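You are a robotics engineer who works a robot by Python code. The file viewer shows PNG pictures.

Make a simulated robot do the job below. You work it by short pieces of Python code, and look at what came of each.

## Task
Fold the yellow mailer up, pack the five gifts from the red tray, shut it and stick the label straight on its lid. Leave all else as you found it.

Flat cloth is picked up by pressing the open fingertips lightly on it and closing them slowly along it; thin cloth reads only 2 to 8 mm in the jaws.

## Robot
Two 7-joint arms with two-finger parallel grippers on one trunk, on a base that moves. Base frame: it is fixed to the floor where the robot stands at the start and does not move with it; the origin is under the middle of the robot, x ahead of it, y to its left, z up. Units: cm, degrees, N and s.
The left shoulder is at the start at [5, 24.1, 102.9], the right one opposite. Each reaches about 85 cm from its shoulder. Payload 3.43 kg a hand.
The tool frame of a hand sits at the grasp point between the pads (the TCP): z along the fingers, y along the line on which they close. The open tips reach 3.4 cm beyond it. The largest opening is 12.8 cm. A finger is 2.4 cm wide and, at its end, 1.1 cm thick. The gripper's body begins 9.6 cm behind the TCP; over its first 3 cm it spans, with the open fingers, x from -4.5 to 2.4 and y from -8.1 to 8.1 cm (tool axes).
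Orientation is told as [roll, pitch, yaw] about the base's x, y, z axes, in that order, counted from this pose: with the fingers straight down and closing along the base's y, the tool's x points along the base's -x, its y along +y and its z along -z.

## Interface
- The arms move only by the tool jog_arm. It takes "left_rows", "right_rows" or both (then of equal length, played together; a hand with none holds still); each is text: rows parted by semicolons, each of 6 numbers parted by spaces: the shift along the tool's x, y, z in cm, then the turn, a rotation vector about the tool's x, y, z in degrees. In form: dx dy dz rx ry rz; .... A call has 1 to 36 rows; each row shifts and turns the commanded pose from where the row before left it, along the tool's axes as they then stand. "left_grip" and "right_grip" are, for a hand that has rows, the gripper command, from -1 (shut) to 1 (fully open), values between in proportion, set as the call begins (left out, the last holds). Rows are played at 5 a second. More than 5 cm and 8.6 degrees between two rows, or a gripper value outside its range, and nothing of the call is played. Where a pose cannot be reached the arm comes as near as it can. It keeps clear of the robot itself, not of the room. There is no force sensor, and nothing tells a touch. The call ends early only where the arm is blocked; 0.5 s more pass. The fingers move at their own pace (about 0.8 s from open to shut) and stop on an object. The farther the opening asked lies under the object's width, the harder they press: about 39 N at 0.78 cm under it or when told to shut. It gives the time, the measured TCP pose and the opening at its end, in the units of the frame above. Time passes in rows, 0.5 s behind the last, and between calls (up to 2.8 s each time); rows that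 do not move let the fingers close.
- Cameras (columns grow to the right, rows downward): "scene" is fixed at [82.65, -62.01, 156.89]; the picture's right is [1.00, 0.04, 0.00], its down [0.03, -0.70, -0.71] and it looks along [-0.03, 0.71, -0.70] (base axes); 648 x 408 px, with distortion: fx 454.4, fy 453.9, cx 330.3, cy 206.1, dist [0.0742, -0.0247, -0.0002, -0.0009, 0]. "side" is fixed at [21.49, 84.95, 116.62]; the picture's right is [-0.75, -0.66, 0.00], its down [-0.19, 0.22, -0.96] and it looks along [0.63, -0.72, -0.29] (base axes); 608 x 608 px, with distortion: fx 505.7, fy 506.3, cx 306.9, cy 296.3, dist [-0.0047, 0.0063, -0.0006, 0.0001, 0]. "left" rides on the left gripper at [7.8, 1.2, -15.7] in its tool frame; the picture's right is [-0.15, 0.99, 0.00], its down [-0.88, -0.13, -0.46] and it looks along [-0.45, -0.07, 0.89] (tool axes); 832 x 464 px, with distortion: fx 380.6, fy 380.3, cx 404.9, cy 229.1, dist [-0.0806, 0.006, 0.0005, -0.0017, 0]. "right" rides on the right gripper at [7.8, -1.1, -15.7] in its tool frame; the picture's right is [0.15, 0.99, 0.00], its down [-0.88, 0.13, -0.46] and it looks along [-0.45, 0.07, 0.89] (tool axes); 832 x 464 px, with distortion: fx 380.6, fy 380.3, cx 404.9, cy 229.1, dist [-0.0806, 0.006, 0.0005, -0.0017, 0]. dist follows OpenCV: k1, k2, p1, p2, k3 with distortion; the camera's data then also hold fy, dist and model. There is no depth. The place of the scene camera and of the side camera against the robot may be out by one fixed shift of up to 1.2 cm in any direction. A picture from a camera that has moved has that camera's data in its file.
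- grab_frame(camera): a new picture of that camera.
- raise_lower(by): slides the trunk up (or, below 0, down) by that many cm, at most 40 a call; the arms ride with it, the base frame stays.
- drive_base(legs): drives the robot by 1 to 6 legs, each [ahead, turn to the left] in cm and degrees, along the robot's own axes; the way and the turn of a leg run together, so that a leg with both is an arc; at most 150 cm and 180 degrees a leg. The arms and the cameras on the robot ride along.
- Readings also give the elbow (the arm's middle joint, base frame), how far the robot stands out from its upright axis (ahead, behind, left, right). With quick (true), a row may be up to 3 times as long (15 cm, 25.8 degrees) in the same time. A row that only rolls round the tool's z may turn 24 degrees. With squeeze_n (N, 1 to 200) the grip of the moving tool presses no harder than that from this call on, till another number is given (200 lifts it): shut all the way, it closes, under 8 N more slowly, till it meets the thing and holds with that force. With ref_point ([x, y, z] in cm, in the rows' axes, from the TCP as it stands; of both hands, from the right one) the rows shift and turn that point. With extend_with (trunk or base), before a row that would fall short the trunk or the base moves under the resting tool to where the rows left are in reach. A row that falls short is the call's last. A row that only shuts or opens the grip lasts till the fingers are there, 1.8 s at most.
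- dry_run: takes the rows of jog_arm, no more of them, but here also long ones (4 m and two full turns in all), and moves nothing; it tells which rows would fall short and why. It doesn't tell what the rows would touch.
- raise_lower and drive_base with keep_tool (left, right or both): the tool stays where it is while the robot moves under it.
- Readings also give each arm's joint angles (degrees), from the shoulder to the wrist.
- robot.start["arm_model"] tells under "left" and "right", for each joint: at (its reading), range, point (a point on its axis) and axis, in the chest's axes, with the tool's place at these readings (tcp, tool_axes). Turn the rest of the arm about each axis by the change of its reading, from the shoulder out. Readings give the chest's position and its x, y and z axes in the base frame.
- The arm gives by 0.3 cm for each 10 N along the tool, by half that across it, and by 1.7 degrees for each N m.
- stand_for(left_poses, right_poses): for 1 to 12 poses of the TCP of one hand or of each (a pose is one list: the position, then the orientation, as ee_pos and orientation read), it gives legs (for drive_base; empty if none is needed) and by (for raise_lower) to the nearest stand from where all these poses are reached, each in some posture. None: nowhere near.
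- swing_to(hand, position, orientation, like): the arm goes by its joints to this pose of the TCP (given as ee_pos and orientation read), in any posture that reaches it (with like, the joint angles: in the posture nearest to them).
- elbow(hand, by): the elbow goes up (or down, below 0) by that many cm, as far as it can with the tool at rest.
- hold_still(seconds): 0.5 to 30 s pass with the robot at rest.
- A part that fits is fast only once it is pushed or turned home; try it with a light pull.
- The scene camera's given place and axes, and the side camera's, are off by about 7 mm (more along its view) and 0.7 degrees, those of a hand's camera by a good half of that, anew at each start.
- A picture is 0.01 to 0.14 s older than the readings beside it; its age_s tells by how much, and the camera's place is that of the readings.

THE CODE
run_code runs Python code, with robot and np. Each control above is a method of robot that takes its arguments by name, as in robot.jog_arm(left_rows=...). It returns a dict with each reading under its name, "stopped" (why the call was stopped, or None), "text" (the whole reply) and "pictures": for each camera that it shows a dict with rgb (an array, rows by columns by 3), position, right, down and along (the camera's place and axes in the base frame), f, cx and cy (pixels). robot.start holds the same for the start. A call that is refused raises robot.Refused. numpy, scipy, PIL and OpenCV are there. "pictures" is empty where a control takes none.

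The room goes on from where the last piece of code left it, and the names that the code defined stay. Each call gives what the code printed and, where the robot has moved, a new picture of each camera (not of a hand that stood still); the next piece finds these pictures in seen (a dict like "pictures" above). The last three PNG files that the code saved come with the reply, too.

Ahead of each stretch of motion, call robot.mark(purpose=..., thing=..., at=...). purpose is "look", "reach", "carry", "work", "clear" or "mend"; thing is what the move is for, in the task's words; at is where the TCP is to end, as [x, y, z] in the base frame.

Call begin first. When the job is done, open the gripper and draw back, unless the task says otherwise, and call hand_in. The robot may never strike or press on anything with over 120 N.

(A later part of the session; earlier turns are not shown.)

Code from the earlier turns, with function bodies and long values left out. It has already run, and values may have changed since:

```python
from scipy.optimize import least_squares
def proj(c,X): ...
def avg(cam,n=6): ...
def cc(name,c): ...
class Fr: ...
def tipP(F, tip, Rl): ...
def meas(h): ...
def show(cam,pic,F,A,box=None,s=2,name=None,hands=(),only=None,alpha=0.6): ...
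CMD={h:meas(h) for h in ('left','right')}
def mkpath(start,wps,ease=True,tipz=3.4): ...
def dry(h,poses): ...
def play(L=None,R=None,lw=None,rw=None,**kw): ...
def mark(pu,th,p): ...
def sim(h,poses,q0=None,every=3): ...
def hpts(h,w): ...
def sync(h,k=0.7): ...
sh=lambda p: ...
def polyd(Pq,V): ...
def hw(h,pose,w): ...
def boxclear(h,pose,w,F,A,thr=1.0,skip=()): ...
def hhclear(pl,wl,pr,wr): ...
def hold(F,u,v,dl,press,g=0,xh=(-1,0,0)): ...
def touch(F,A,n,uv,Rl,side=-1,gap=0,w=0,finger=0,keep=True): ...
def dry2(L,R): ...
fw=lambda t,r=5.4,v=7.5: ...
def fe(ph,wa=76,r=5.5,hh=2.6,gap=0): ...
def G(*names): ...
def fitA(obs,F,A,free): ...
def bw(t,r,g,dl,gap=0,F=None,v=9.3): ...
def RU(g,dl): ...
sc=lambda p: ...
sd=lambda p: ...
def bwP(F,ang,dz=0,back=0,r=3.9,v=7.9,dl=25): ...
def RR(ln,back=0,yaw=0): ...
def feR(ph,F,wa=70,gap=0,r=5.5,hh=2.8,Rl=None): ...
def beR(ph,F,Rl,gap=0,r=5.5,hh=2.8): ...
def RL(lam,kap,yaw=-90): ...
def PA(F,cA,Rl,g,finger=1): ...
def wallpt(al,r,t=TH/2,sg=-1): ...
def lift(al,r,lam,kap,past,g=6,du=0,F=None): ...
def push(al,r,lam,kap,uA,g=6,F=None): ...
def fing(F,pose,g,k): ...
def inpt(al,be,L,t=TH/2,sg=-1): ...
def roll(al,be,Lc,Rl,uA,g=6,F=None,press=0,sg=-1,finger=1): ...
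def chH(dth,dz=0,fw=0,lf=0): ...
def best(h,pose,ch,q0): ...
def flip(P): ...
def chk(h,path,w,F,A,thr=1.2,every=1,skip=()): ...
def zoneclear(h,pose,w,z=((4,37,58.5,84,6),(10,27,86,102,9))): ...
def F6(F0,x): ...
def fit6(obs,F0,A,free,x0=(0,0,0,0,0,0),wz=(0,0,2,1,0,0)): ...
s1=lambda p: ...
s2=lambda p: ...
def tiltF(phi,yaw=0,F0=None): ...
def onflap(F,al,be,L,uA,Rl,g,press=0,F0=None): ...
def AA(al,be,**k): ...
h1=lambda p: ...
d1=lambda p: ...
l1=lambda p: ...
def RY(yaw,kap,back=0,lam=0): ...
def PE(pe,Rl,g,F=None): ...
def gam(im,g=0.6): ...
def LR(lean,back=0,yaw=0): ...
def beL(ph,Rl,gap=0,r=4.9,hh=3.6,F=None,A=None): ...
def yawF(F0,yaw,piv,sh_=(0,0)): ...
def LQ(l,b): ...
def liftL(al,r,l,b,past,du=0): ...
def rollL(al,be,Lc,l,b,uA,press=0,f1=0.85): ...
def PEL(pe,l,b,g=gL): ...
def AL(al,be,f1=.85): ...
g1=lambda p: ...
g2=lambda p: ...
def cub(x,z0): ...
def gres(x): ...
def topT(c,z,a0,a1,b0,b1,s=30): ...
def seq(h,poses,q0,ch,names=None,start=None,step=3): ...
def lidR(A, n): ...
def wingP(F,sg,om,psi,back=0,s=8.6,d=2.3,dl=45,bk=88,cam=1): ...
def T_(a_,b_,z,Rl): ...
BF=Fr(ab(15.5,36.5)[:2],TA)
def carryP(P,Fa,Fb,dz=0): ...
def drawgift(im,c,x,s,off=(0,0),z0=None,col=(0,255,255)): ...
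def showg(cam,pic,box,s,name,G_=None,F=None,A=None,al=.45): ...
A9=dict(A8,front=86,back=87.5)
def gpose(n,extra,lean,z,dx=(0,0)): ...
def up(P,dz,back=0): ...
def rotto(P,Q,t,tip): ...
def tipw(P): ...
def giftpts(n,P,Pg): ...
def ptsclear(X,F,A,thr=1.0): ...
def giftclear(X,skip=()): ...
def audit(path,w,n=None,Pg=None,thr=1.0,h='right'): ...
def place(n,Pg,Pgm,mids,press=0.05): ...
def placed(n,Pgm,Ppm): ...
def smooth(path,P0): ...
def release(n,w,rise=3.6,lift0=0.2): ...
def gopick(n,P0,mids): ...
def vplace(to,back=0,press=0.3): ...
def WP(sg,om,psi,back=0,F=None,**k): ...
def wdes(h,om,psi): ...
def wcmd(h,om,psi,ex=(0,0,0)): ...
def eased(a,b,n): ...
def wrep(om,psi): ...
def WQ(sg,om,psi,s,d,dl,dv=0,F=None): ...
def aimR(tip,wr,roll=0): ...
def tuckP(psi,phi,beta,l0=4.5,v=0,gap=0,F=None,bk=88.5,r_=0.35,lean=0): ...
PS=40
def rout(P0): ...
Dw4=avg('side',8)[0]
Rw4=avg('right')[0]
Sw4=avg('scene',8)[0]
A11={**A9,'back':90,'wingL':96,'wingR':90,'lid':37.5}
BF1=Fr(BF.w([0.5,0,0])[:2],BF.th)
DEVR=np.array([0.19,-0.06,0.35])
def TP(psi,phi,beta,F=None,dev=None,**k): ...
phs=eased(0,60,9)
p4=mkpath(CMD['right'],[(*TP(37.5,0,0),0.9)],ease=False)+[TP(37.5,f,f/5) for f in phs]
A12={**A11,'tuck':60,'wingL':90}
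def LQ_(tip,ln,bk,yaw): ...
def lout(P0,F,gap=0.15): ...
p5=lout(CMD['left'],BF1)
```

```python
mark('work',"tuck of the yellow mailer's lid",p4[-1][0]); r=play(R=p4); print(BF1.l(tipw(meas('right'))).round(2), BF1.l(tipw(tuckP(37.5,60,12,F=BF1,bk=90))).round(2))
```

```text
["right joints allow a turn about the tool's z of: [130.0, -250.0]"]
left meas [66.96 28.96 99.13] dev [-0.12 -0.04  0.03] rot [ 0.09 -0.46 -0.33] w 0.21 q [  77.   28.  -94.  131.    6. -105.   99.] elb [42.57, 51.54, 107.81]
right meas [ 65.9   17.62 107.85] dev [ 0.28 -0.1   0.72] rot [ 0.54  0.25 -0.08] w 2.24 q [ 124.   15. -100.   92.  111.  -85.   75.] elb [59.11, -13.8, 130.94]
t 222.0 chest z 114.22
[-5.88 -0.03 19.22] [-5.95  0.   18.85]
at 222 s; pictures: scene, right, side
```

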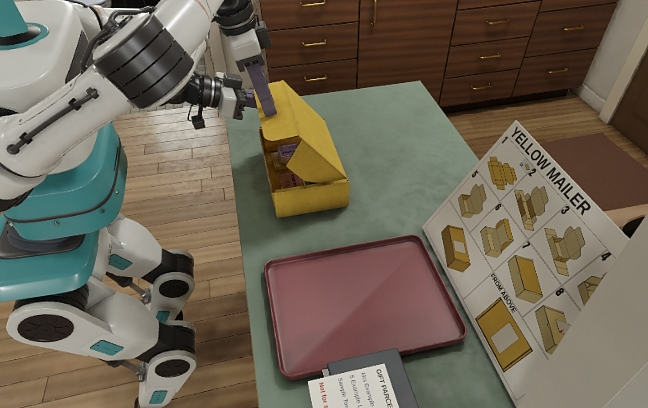

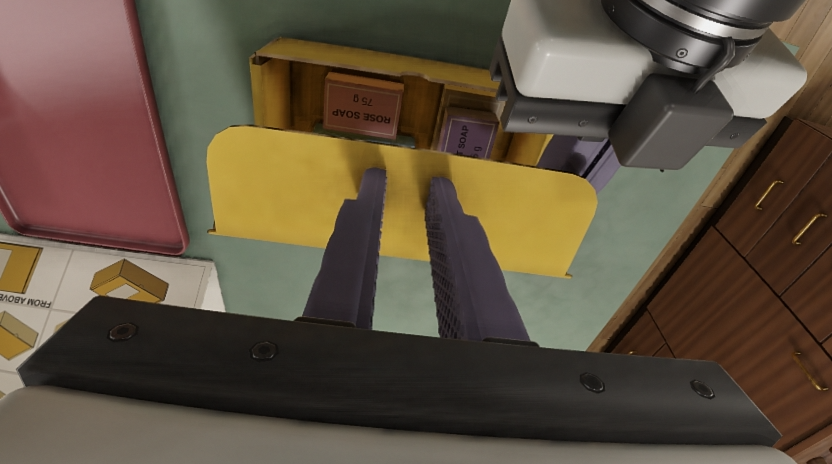

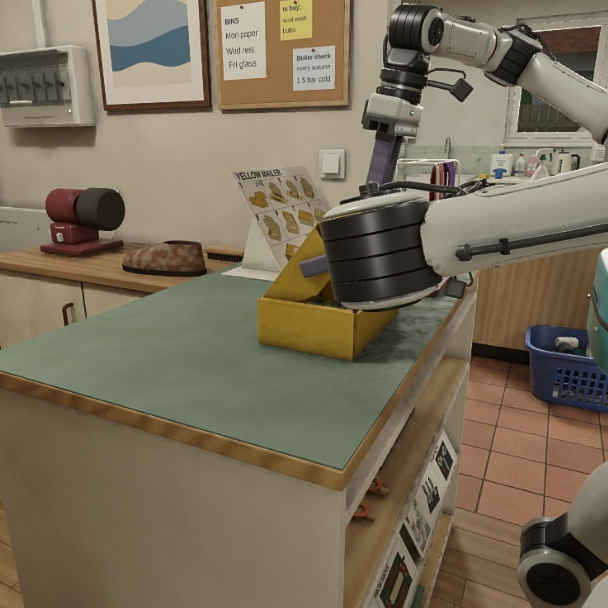

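```python
Dw5=avg('side',8)[0]; Rw5=avg('right')[0]; Lw5=avg('left')[0]; Sw5=avg('scene',8)[0]
A12={**A11,'tuck':55,'lid':38.5}
show('right',Rw5,BF1,A12,(190,20,620,290),3.1,'c1.png',alpha=0.4)
show('scene',Sw5,BF1,A12,(240,50,370,230),7,'c2.png',alpha=0.5,hands=('right',))
show('left',Lw5,BF1,A12,None,1.6,'c3.png',alpha=0.5);
```

```text
at 222 s; pictures: c1.png, c2.png, c3.png
```

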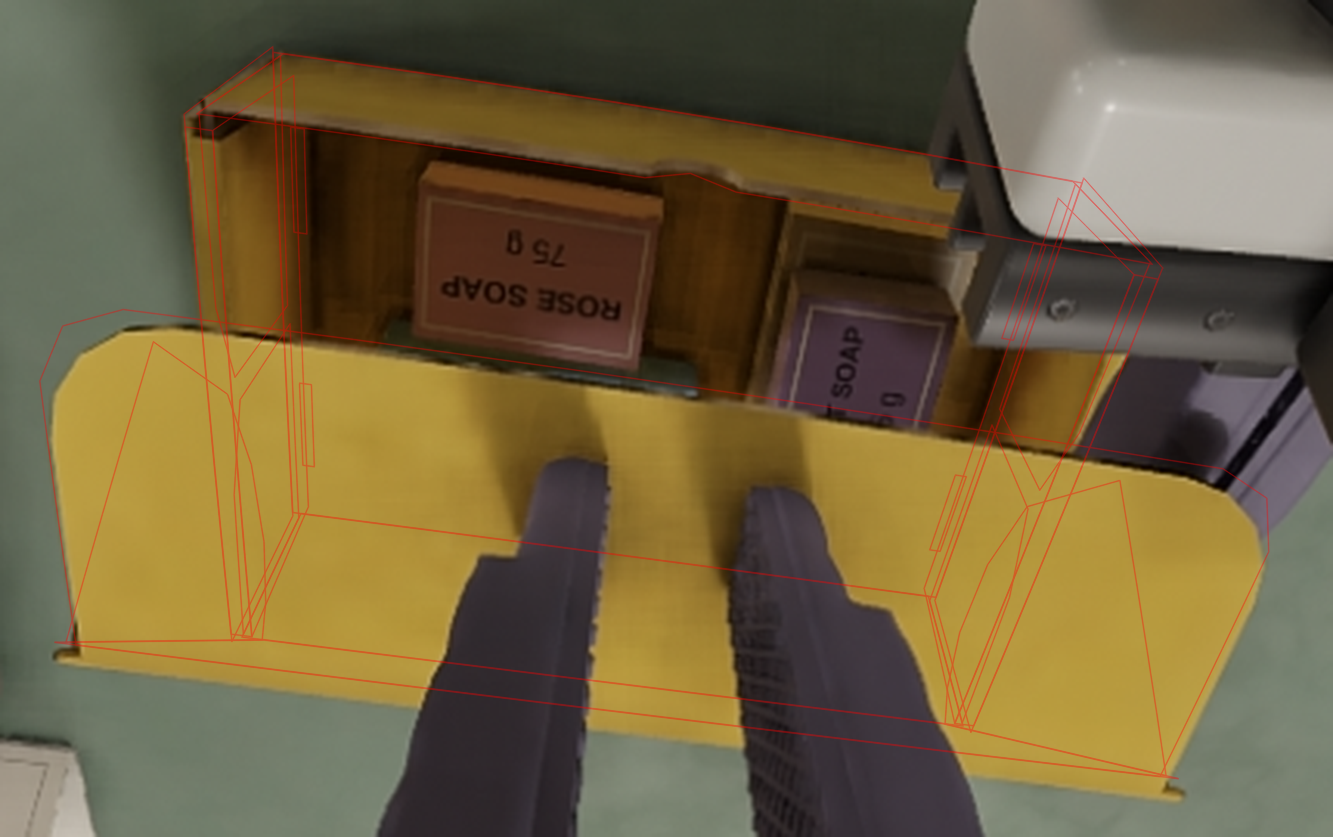

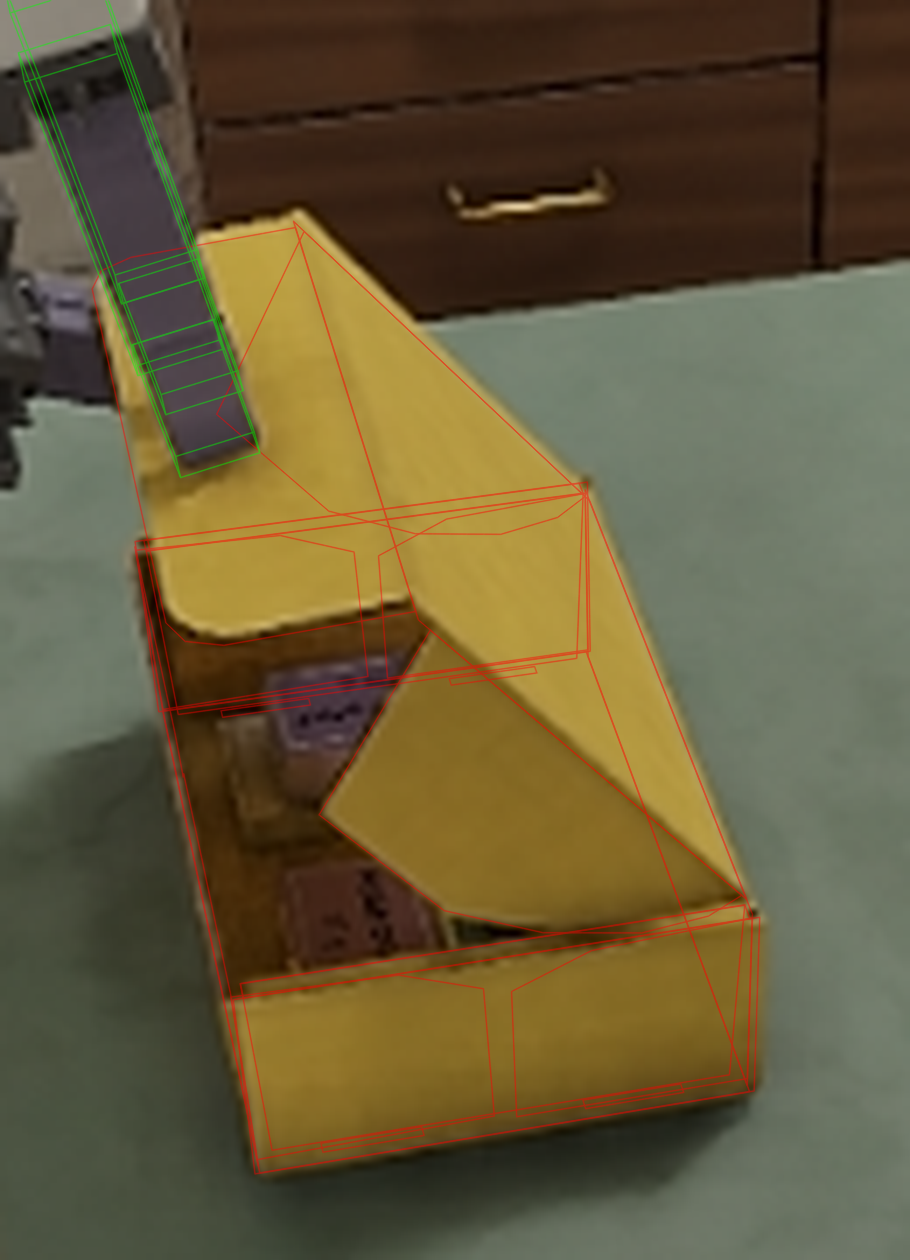

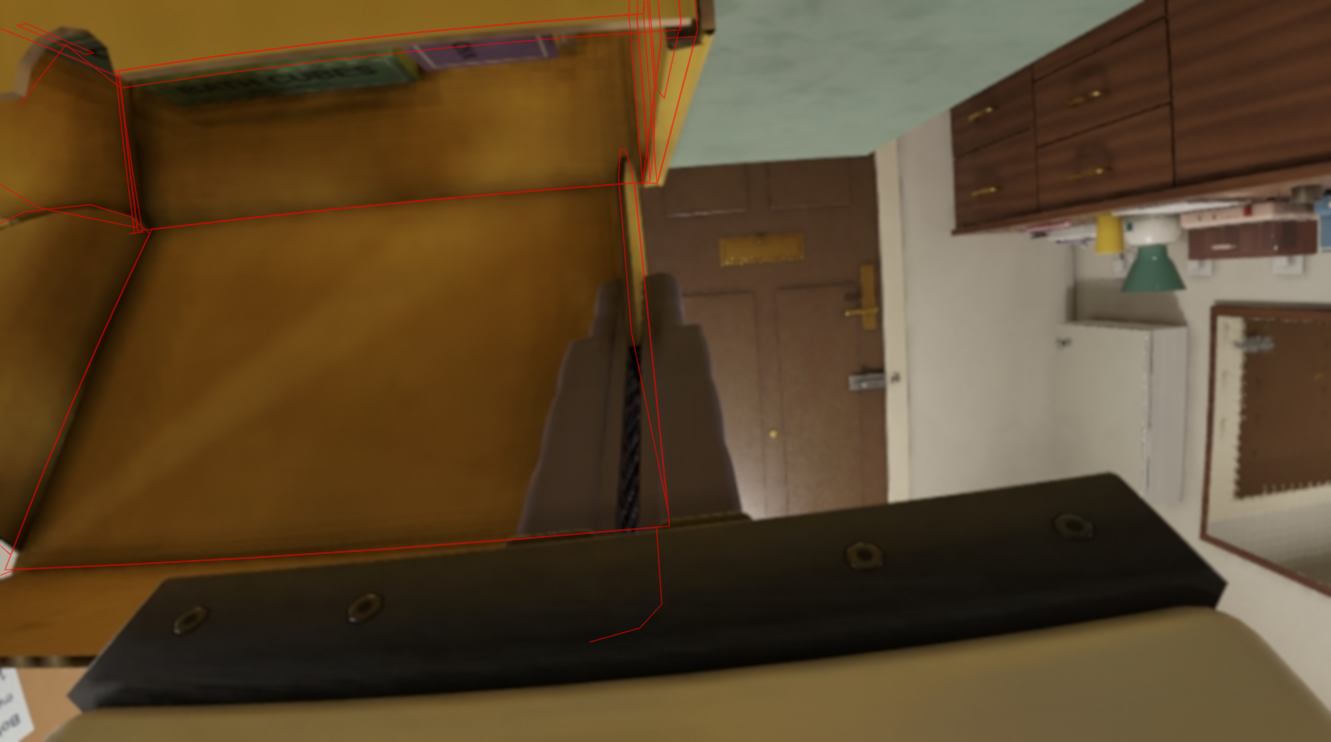

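```python
R_=LR(50,0,0); E=tipP(BF1,[8.12+1.2+0.15,3.5,4.6],R_); M=aimR([-0.8,17.0,13.3],[-24,16.5,26.5])
wp=[(*WQ(1,97,PS,9.5,2.85,33,dv=0.5),1.1),(*WQ(1,98,PS,14.0,5.3,35,dv=0.7),1.3),(*aimR([-4.6,14.6,15.0],[-30,9.0,23.5]),1.6,8),(*M,2.8,8.3),
    (*rotto(M,E,0.9,BF1.w([10.8,15.0,9.0])),3.2,8.3)]
p5=[CMD['left']]*3+mkpath(CMD['left'],wp); print(len(p5)); chk('left',p5[3:],2.2,BF1,A12,1.2)
rr=dry('left',p5)
if rr['text'].startswith('every'):
    mark('reach',"back wall of the yellow mailer",p5[-1][0]); r=play(L=p5,lw=2.2)
```

```text
22
0 [ 0.3 11.  12.7] {'wingL': (0.9, 'tipm')} (10.0, 'cam')
1 [-0.8 11.1 13.1] {'wingL': (0.6, 'tipm')} (10.5, 'cam')
2 [-1.9 11.1 13.6] {'wingL': (0.6, 'tipm')} (11.5, 'cam')
3 [-3.1 11.  14.1] {'wingL': (0.6, 'tipm')} (12.4, 'cam')
4 [-4.2 11.  14.7] {'tuck': (1.1, 'finm'), 'wingL': (0.6, 'tipm')} (13.4, 'cam')
5 [-5.  11.5 15. ] {'tuck': (1.1, 'finm'), 'wingL': (0.8, 'tipm')} (14.0, 'tipp')
6 [-5.1 13.  15. ] {'wingL': (0.7, 'tipm')} (14.0, 'cam')
every row is in reach
["left joints allow a turn about the tool's z of: [190.0, -170.0]"]
left meas [77.43 39.03 96.92] dev [-0.19 -0.    0.25] rot [-0.13 -0.23 -0.38] w 2.22 q [ 92.  36. -98.  55. 139. -68.   9.] elb [40.58, 54.23, 115.07]
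right meas [ 65.76  17.5  107.88] dev [ 0.14 -0.22  0.75] rot [0.36 0.52 0.  ] w 2.23 q [ 124.   15. -100.   92.  111.  -85.   75.] elb [59.11, -13.8, 130.94]
t 227.7 chest z 114.22
at 228 s; pictures: scene, left, side
```

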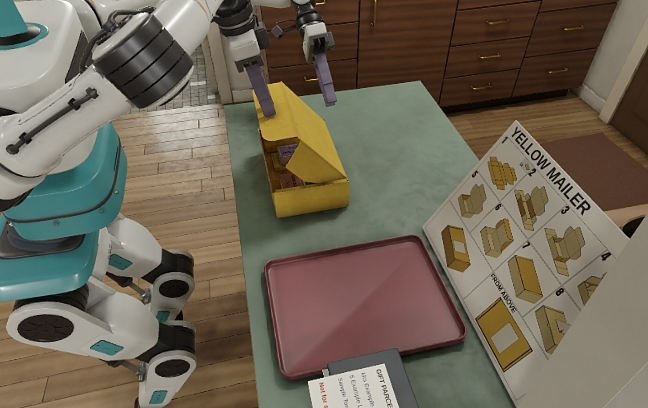

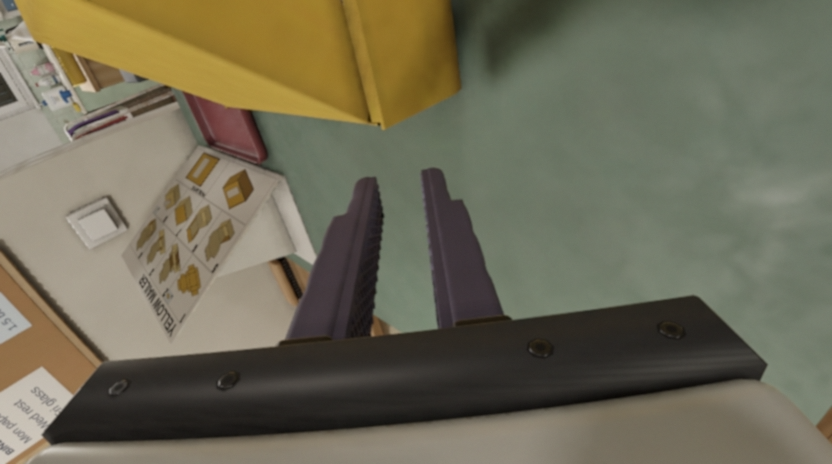

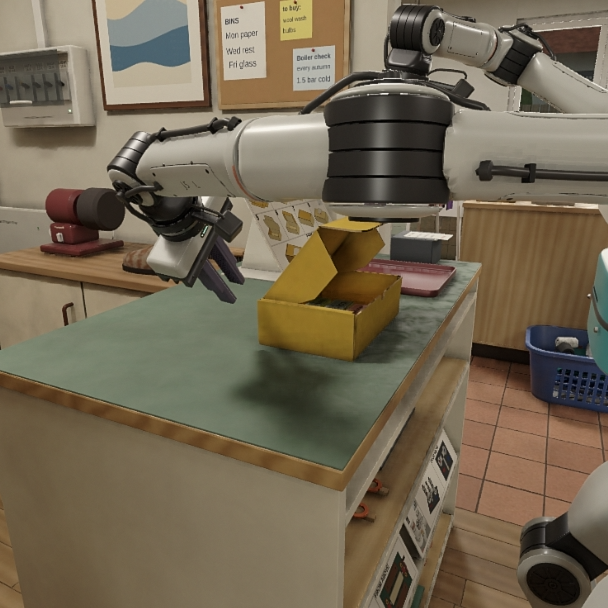

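```python
Dw6=avg('side',8)[0]; Rw6=avg('right')[0]; Lw6=avg('left')[0]; Sw6=avg('scene',8)[0]
A12={**A11,'tuck':55,'lid':38.5,'wingL':90}
show('right',Rw6,BF1,A12,(190,20,620,290),3.1,'c1.png',alpha=0.4)
show('scene',Sw6,BF1,A12,(240,50,370,230),7,'c2.png',alpha=0.5,hands=('right',))
show('side',Dw6,BF1,A12,(240,200,420,370),6,'c3.png',alpha=0.5);
```

```text
at 228 s; pictures: c1.png, c2.png, c3.png
```

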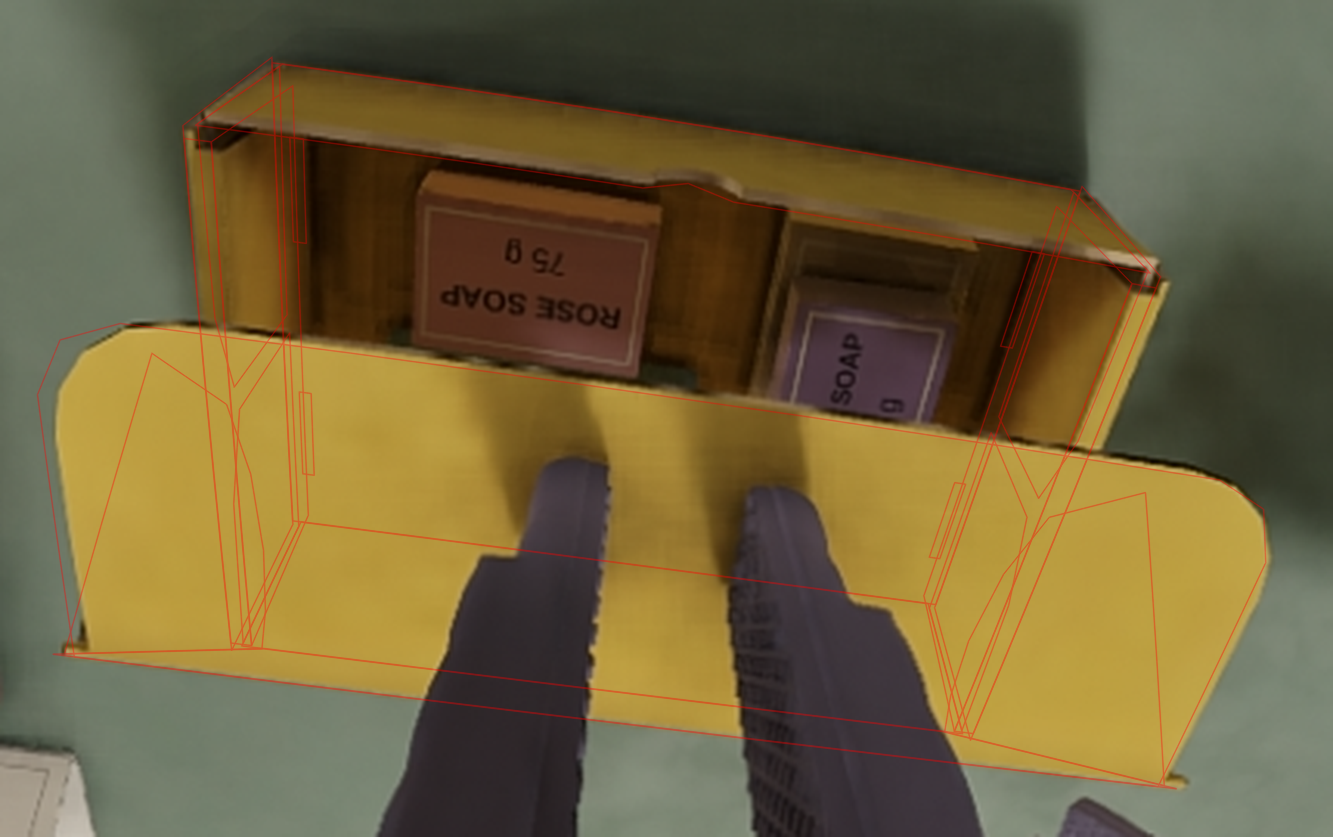

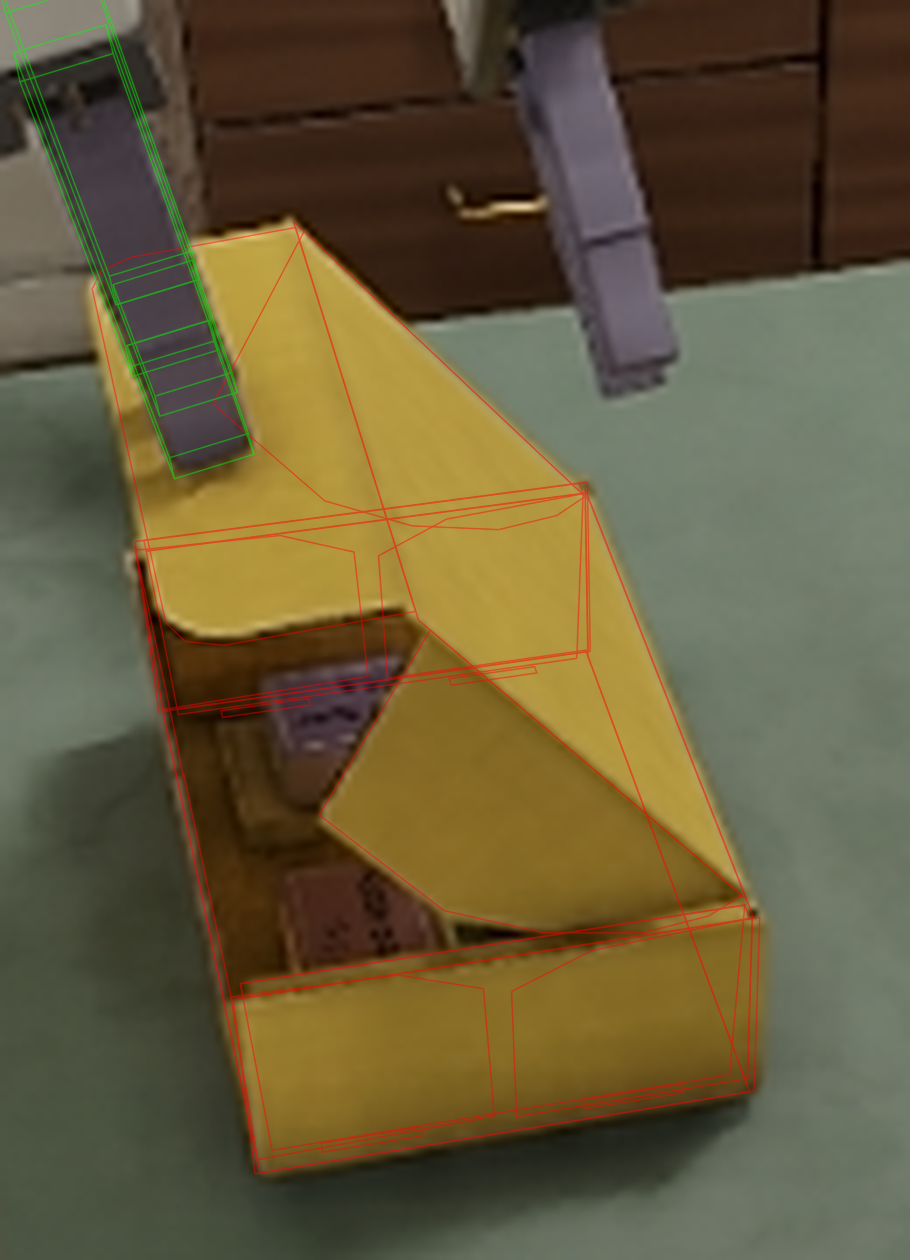

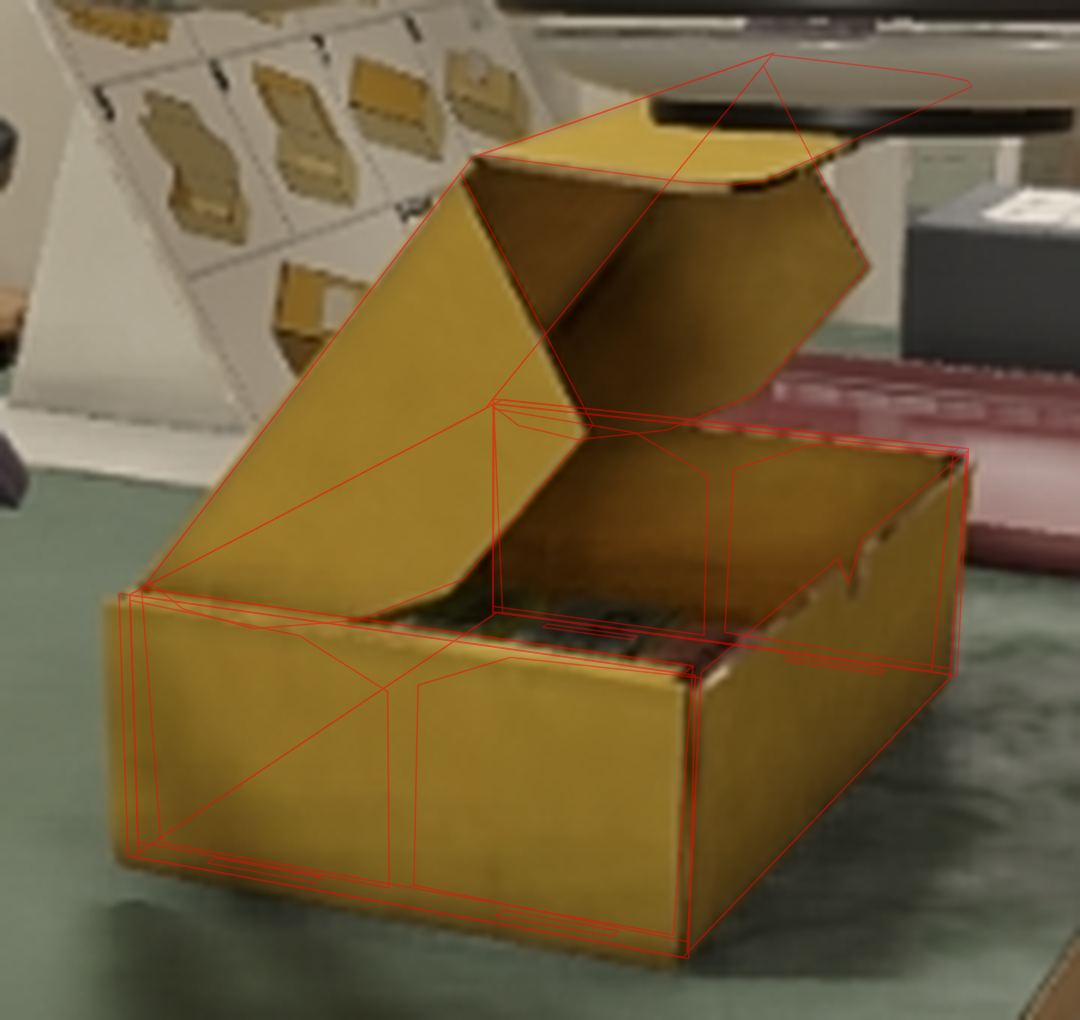

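```python
tm=BF1.l(tipw(meas('right')))
s_=least_squares(lambda x:(BF1.l(tipw(tuckP(39,x[0],12,l0=x[1],F=BF1,bk=90)))-tm)[[0,2]],[55,4.5]); print(tm,s_.x)
L0=float(s_.x[1]); PH0=float(s_.x[0])
E=tipP(BF1,[8.15+1.2+0.18,3.5,4.5],LR(50,0,0))
pL=mkpath(CMD['left'],[(*rotto(E,E,0,BF1.w([11.2,8.5,6.3])),2.8,8.3),(*rotto(E,E,0,BF1.w([10.5,4.0,4.7])),2.4,8.3),(*E,0.8)])
dev0=meas('right')[0]-CMD['right'][0]; dev1=np.array([0.15,-0.15,0.6])
def seg(keys,n,l0,F):
    keys=np.array(keys,float); t=eased(0,1,n)
    return [TP(*[np.interp(x,keys[:,0],keys[:,k]) for k in (1,2,3)],F=F,l0=l0,dev=dev0+(dev1-dev0)*x) for x in t]
p6=seg([(0,39,PH0,12),(0.55,50,90,17),(0.8,56,102,20),(1,60.5,106,22)],14,L0,BF1)
pR=[CMD['right']]*(len(pL)-1)+p6
print(len(pL),len(pR)); print([BF1.l(tipw(P)).round(1) for P in [CMD['right']]+p6])
chk('left',pL,2.2,BF1,A12,1.0); print(hhclear(E,2.2,p6[-1],2.2)); sim('right',p6,every=4)
p7=[TP(ps,ph,22,l0=L0,dev=dev1) for ps,ph in ((66,106),(71.5,105))]
for (ps,ph),P in zip(((66,106),(71.5,105)),p7): print(boxclear('right',(P[0]+dev1,P[1]),2.2,BF1,{**A12,'lid':ps,'tuck':ph},2))
dry2(pL,pR+p7)
```

```text
[-6.07 -0.11 19.25] [51.81  4.27]
7 20
[array([-6.1,  0.1, 18.5]), array([-6.3,  0.2, 18.1]), array([-6.5,  0.2, 17.2]), array([-6.7,  0.2, 16.5]), array([-6.9,  0.2, 15.8]), array([-7. ,  0.2, 15.2]), array([-7.1,  0.2, 14.5]), array([-7.1,  0.2, 13.9]), array([-7.1,  0.2, 13.3]), array([-7.2,  0.2, 12.8]), array([-7.2,  0.2, 12.2]), array([-7.2,  0.2, 11.6]), array([-7.3,  0.2, 11.2]), array([-7.4,  0.2, 10.7]), array([-7.4,  0.2, 10.5])]
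5 [9.9 3.7 4.6] {'back': (0.5, 'finp'), 'lid': (0.6, 'finp'), 'beL': (0.9, 'finp'), 'wingL': (0.9, 'finp'), 'outL': (0.8, 'finp'), 'rollL': (0.9, 'finp'), 'inL': (0.9, 'finp')} (3.1, 'tipp')
6 [9.5 3.5 4.5] {'back': (0.2, 'finp'), 'lid': (0.2, 'finp'), 'beL': (0.7, 'finp'), 'wingL': (0.6, 'finp'), 'outL': (0.7, 'finp'), 'rollL': (0.6, 'finp'), 'inL': (0.6, 'finp')} (3.0, 'tipp')
(14.9, 'finm', 'tipp')
0 [ 123.   15. -101.   94.  110.  -83.   76.] elb [ 31. -30.  16.] wr [40. -1. 16.] 0.0 0.0
4 [ 123.   15. -103.  101.  105.  -79.   82.] elb [ 31. -30.  16.] wr [38. -1. 12.] 0.0 0.0
8 [ 122.   15. -106.  106.  100.  -75.   88.] elb [ 31. -30.  16.] wr [36. -1.  9.] 0.0 0.0
12 [ 122.   15. -108.  111.   94.  -72.   94.] elb [ 31. -30.  15.] wr [35. -1.  7.] 0.0 0.0
13 [ 122.   15. -109.  111.   93.  -72.   95.] elb [ 31. -30.  15.] wr [35. -1.  7.] 0.0 0.0
{'lid': (1.7, 'tipp'), 'tuck': (0.0, 'tipp')}
{'front': (0.8, 'tipp'), 'lid': (1.4, 'tipp'), 'tuck': (0.0, 'tipp')}
every row is in reach
at 228 s; pictures: scene, side
```

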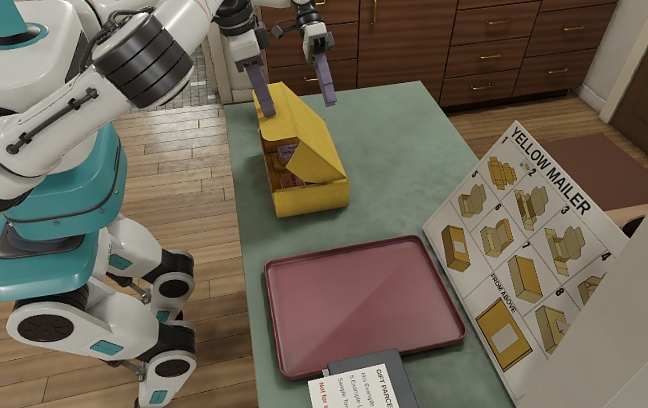

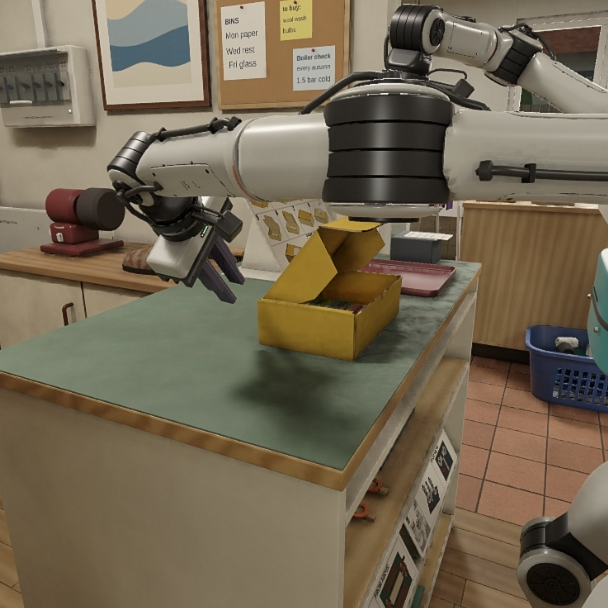

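```python
mark('work',"tuck of the yellow mailer's lid",p6[-1][0]); r=play(L=pL,R=pR)
print(BF1.l(tipw(meas('right'))).round(2), BF1.l(tipw(tuckP(60.5,106,22,l0=L0,F=BF1,bk=90))).round(2), BF1.l(tipw(meas('left'))).round(2))
Dw7=avg('side',8)[0]; Rw7=avg('right')[0]; Sw7=avg('scene',8)[0]
A13={**A12,'tuck':106,'lid':60.5}
show('right',Rw7,BF1,A13,(150,0,700,290),2.5,'c1.png',alpha=0.4)
show('scene',Sw7,BF1,A13,(240,80,370,230),7,'c2.png',alpha=0.5,hands=('right',))
show('side',Dw7,BF1,A13,(240,220,420,370),6,'c3.png',alpha=0.5);
```

```text
["left joints allow a turn about the tool's z of: [190.0, -170.0]", "right joints allow a turn about the tool's z of: [80.0, -260.0]"]
left meas [79.76 27.97 92.16] dev [-0.    0.08  0.17] rot [ 0.15 -0.17 -0.1 ] w 2.22 q [ 83.  22. -89.  49. 135. -66.  13.] elb [45.03, 49.09, 110.58]
right meas [63.84 17.13 99.47] dev [ 0.04 -0.16  0.5 ] rot [ 0.56  0.78 -0.1 ] w 2.22 q [ 122.   16. -108.  111.   94.  -72.   94.] elb [59.93, -14.0, 129.4]
t 232.0 chest z 114.13
[-7.46  0.06 11.  ] [-7.32 -0.   11.12] [9.55 3.58 4.67]
at 232 s; pictures: scene, right, left, side, c1.png, c2.png, c3.png
```

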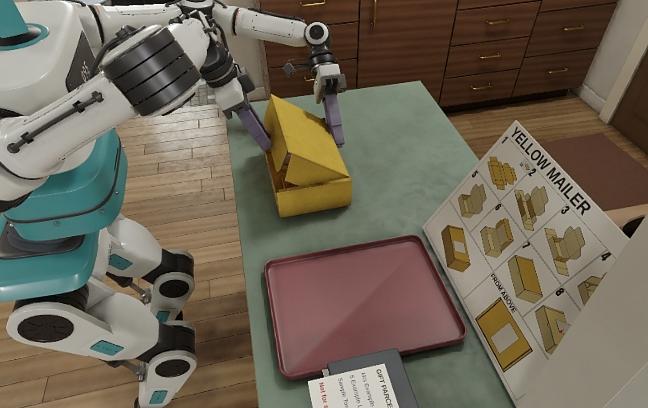

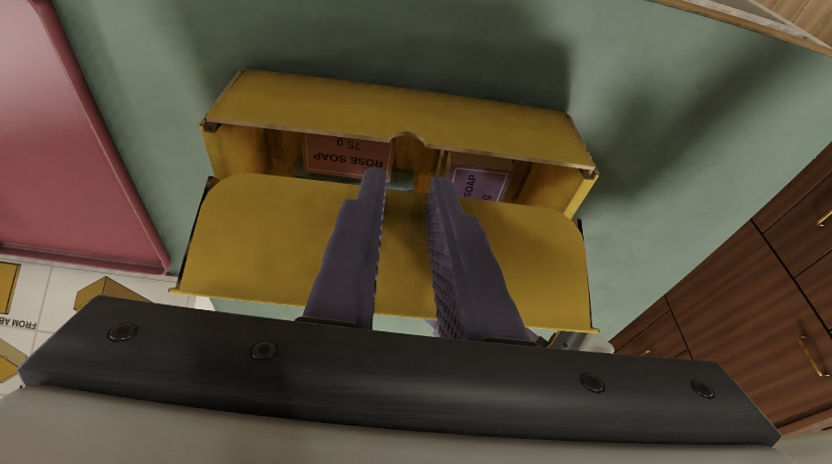

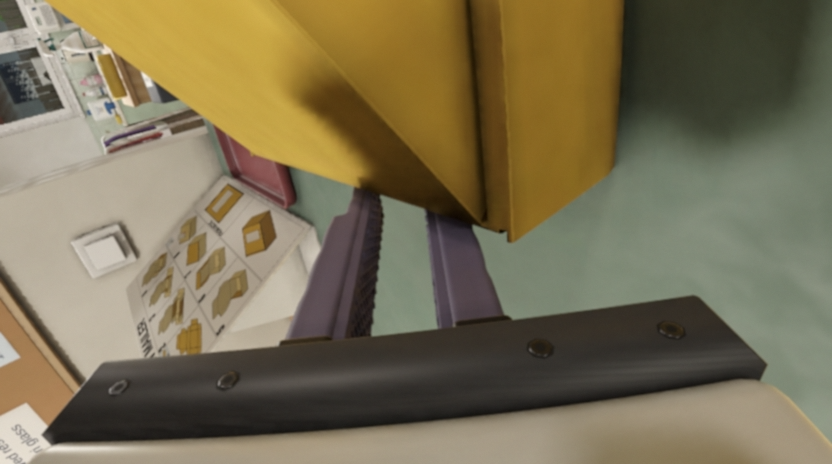

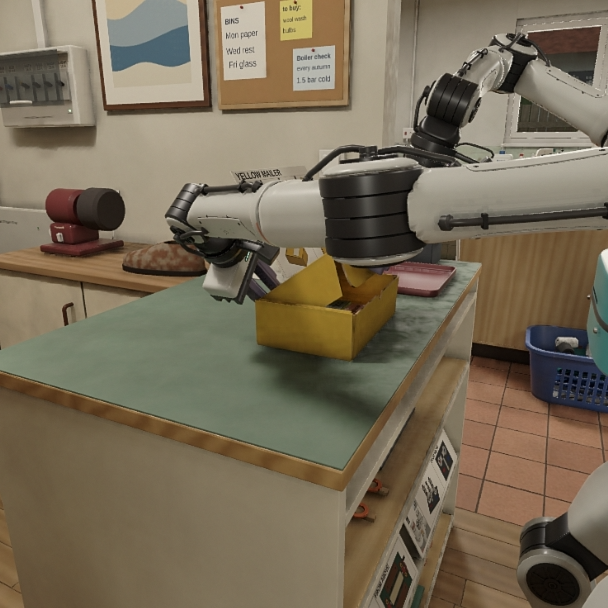

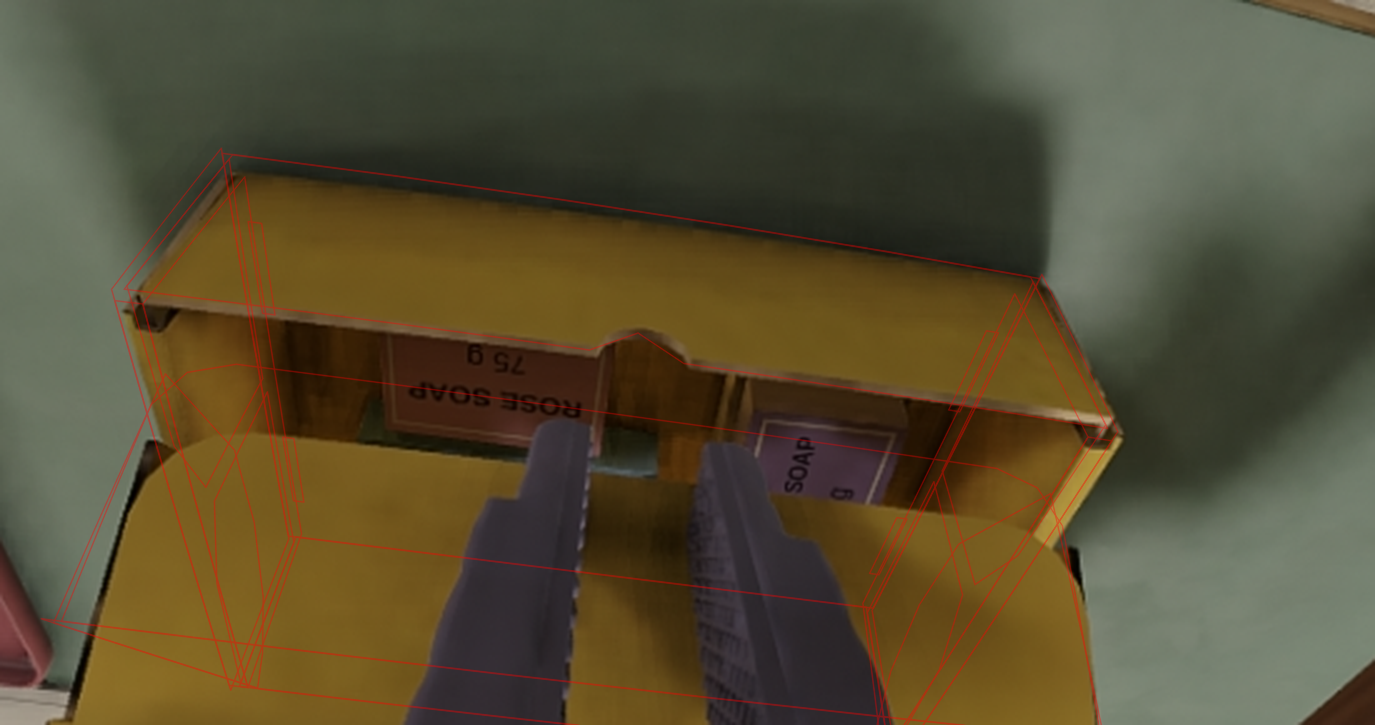

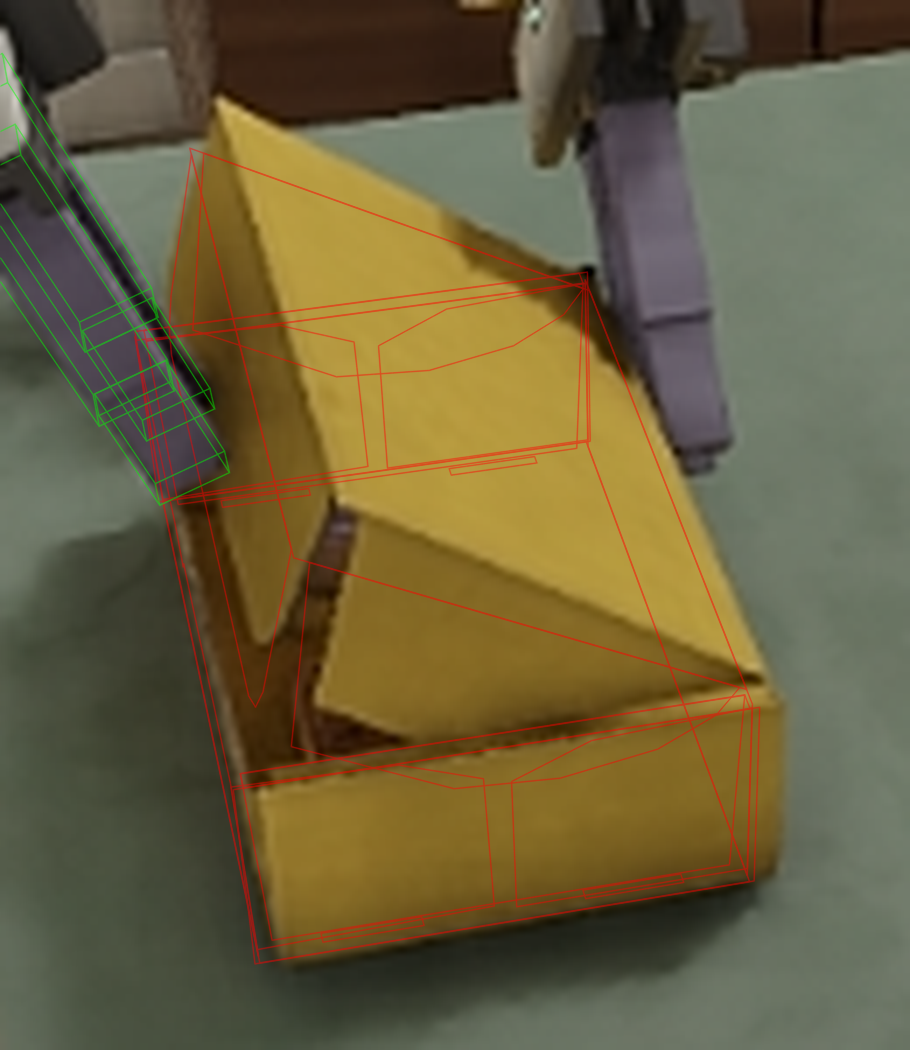

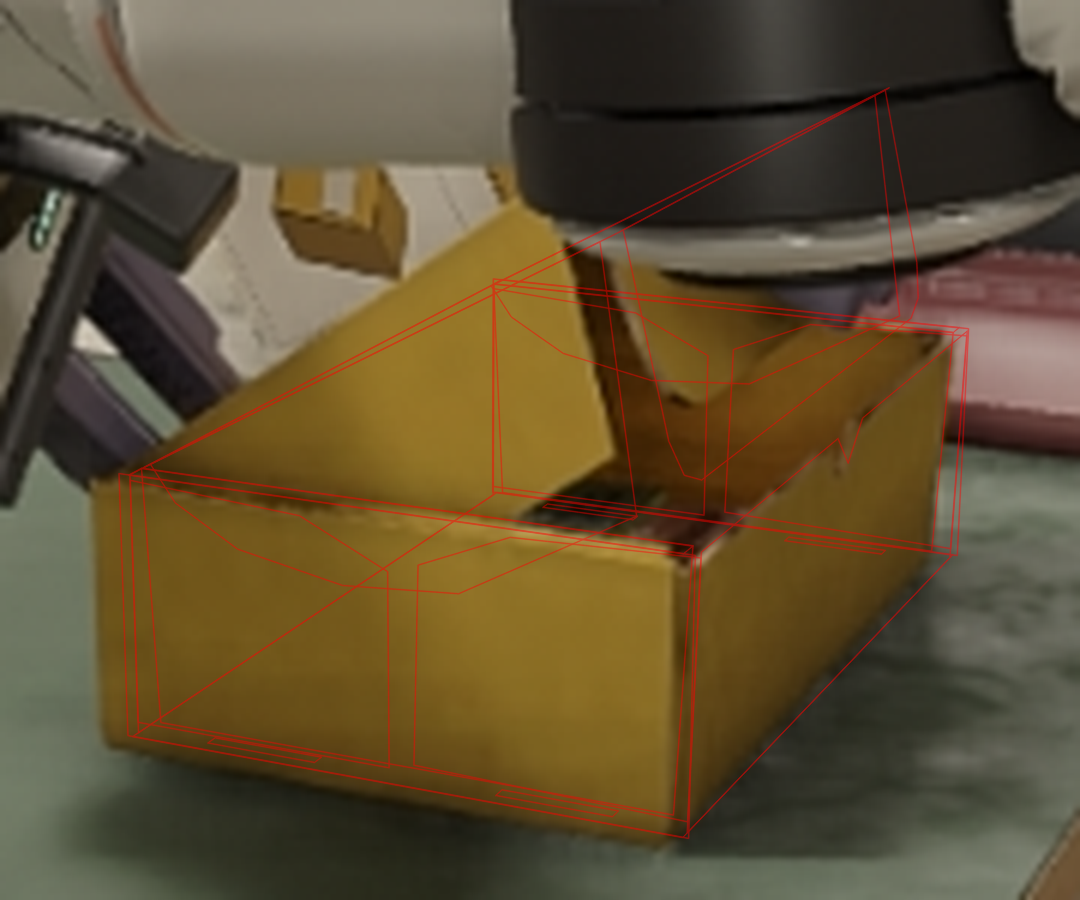

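```python
def cp(o,s,x,y): return np.array([o[0]+(x+.5)/s-.5,o[1]+(y+.5)/s-.5])
def fitM(obs,F0,A,free,tilt=False):
    """obs: (cam,pic,panel or None,(u,v,z),pixel or (pixel,second model point))"""
    cs={id(o[1]):cc(o[0],o[1]) for o in obs}
    def un_(x): return Fr(F0.w([x[0],x[1],0])[:2],F0.th+x[2]),{**A,**dict(zip(free,x[3:]))}
    def W(F,A2,n,p):
        if n is None: return F.w(p)
        R_,t=lidR(A2,n); return F.w(R_@np.array(p,float)+t)
    def res(x):
        F,A2=un_(x); out=[]
        for o in obs:
            c=cs[id(o[1])]
            if len(o)==5: out+=list(proj(c,W(F,A2,o[2],o[3]))-o[4])
            else:
                q=proj(c,np.linspace(W(F,A2,o[2],o[3]),W(F,A2,o[2],o[5]),41)); i=min(np.linalg.norm(q-o[4],axis=1).argmin(),39); d=q[i+1]-q[i]; d/=np.linalg.norm(d); e=o[4]-q[i]; out.append(d[0]*e[1]-d[1]*e[0])
        return np.array(out)
    s=least_squares(res,np.r_[0,0,0,[A.get(k,0) for k in free]],loss='soft_l1'); F,A2=un_(s.x)
    print('shift',s.x[:3].round(2),{k:round(float(A2[k]),1) for k in free},'res',s.fun.round(1)); return F,A2
r_=lambda x,y:cp((150,0),2.5,x,y); s7=lambda x,y:cp((240,80),7,x,y); d7=lambda x,y:cp((240,220),6,x,y)
obs=[('right',Rw7,None,(-8.05,-11.7,0),r_(237,175)),('right',Rw7,None,(-8.05,11.7,0),r_(1035,280)),
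     ('right',Rw7,'front',(-15.2,-11.7,-.135),r_(145,301)),('right',Rw7,'front',(-15.2,11.7,-.135),r_(1105,418)),
     ('right',Rw7,'lid',(30.4,-11.1,-.135),np.array([169,290.])),('right',Rw7,'lid',(30.4,11.1,-.135),np.array([599,331.])),
     ('right',Rw7,'tuck',(37.1,-9,-.27),r_(300,440),(37.1,9,-.27)),('right',Rw7,'tuck',(37.1,-9,-.27),r_(850,505),(37.1,9,-.27)),
     ('scene',Sw7,'lid',(30.4,-11.1,-.27),s7(338,500)),('scene',Sw7,'lid',(30.4,11.1,-.27),s7(220,97)),
     ('scene',Sw7,None,(-8,-12.2,-.1),s7(290,968)),('scene',Sw7,None,(8,-12.2,-.1),s7(778,873)),('scene',Sw7,None,(8,-12.2,7.3),s7(783,705)),('scene',Sw7,None,(-8,-12.2,7.3),s7(262,793)),
     ('side',Dw7,None,(8,12.2,7.3),d7(92,480)),('side',Dw7,None,(8,12.2,-.1),d7(103,745)),('side',Dw7,None,(-8,12.2,7.3),d7(670,568)),('side',Dw7,None,(-8,12.2,-.1),d7(665,845))]
BF2,A14=fitM(obs,BF1,A13,['lid','tuck','front'])
tm=BF2.l(tipw(meas('right')))
s_=least_squares(lambda x:(BF2.l(tipw(tuckP(A14['lid'],x[0],22,l0=x[1],F=BF2,bk=90)))-tm)[[0,2]],[100,5.5]); print(tm,s_.x)
show('right',Rw7,BF2,A14,(150,40,650,350),2.7,'c1.png',alpha=0.4)
show('scene',Sw7,BF2,A14,(240,80,370,230),7,'c2.png',alpha=0.5,hands=('right',));
```

```text
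shift [0.55 0.37 1.2 ] {'lid': 53.9, 'tuck': 103.5, 'front': 85.3} res [ 2.2  0.  -0.2  0.3 -2.5 -0.1  3.6  1.7  0.   0.1 -1.1 -0.3 -0.3  0.3  2.1  0.5  0.6  0.1 -1.3 -1.  -0.4 -0.2 -0.1 -1.2 -0.2 -1.   0.4  0.2  0.2
  0.2  1.2 -1.3  1.   0.1]
[-8.02 -0.14 11.  ] [98.91  6.38]
at 232 s; pictures: c1.png, c2.png
```

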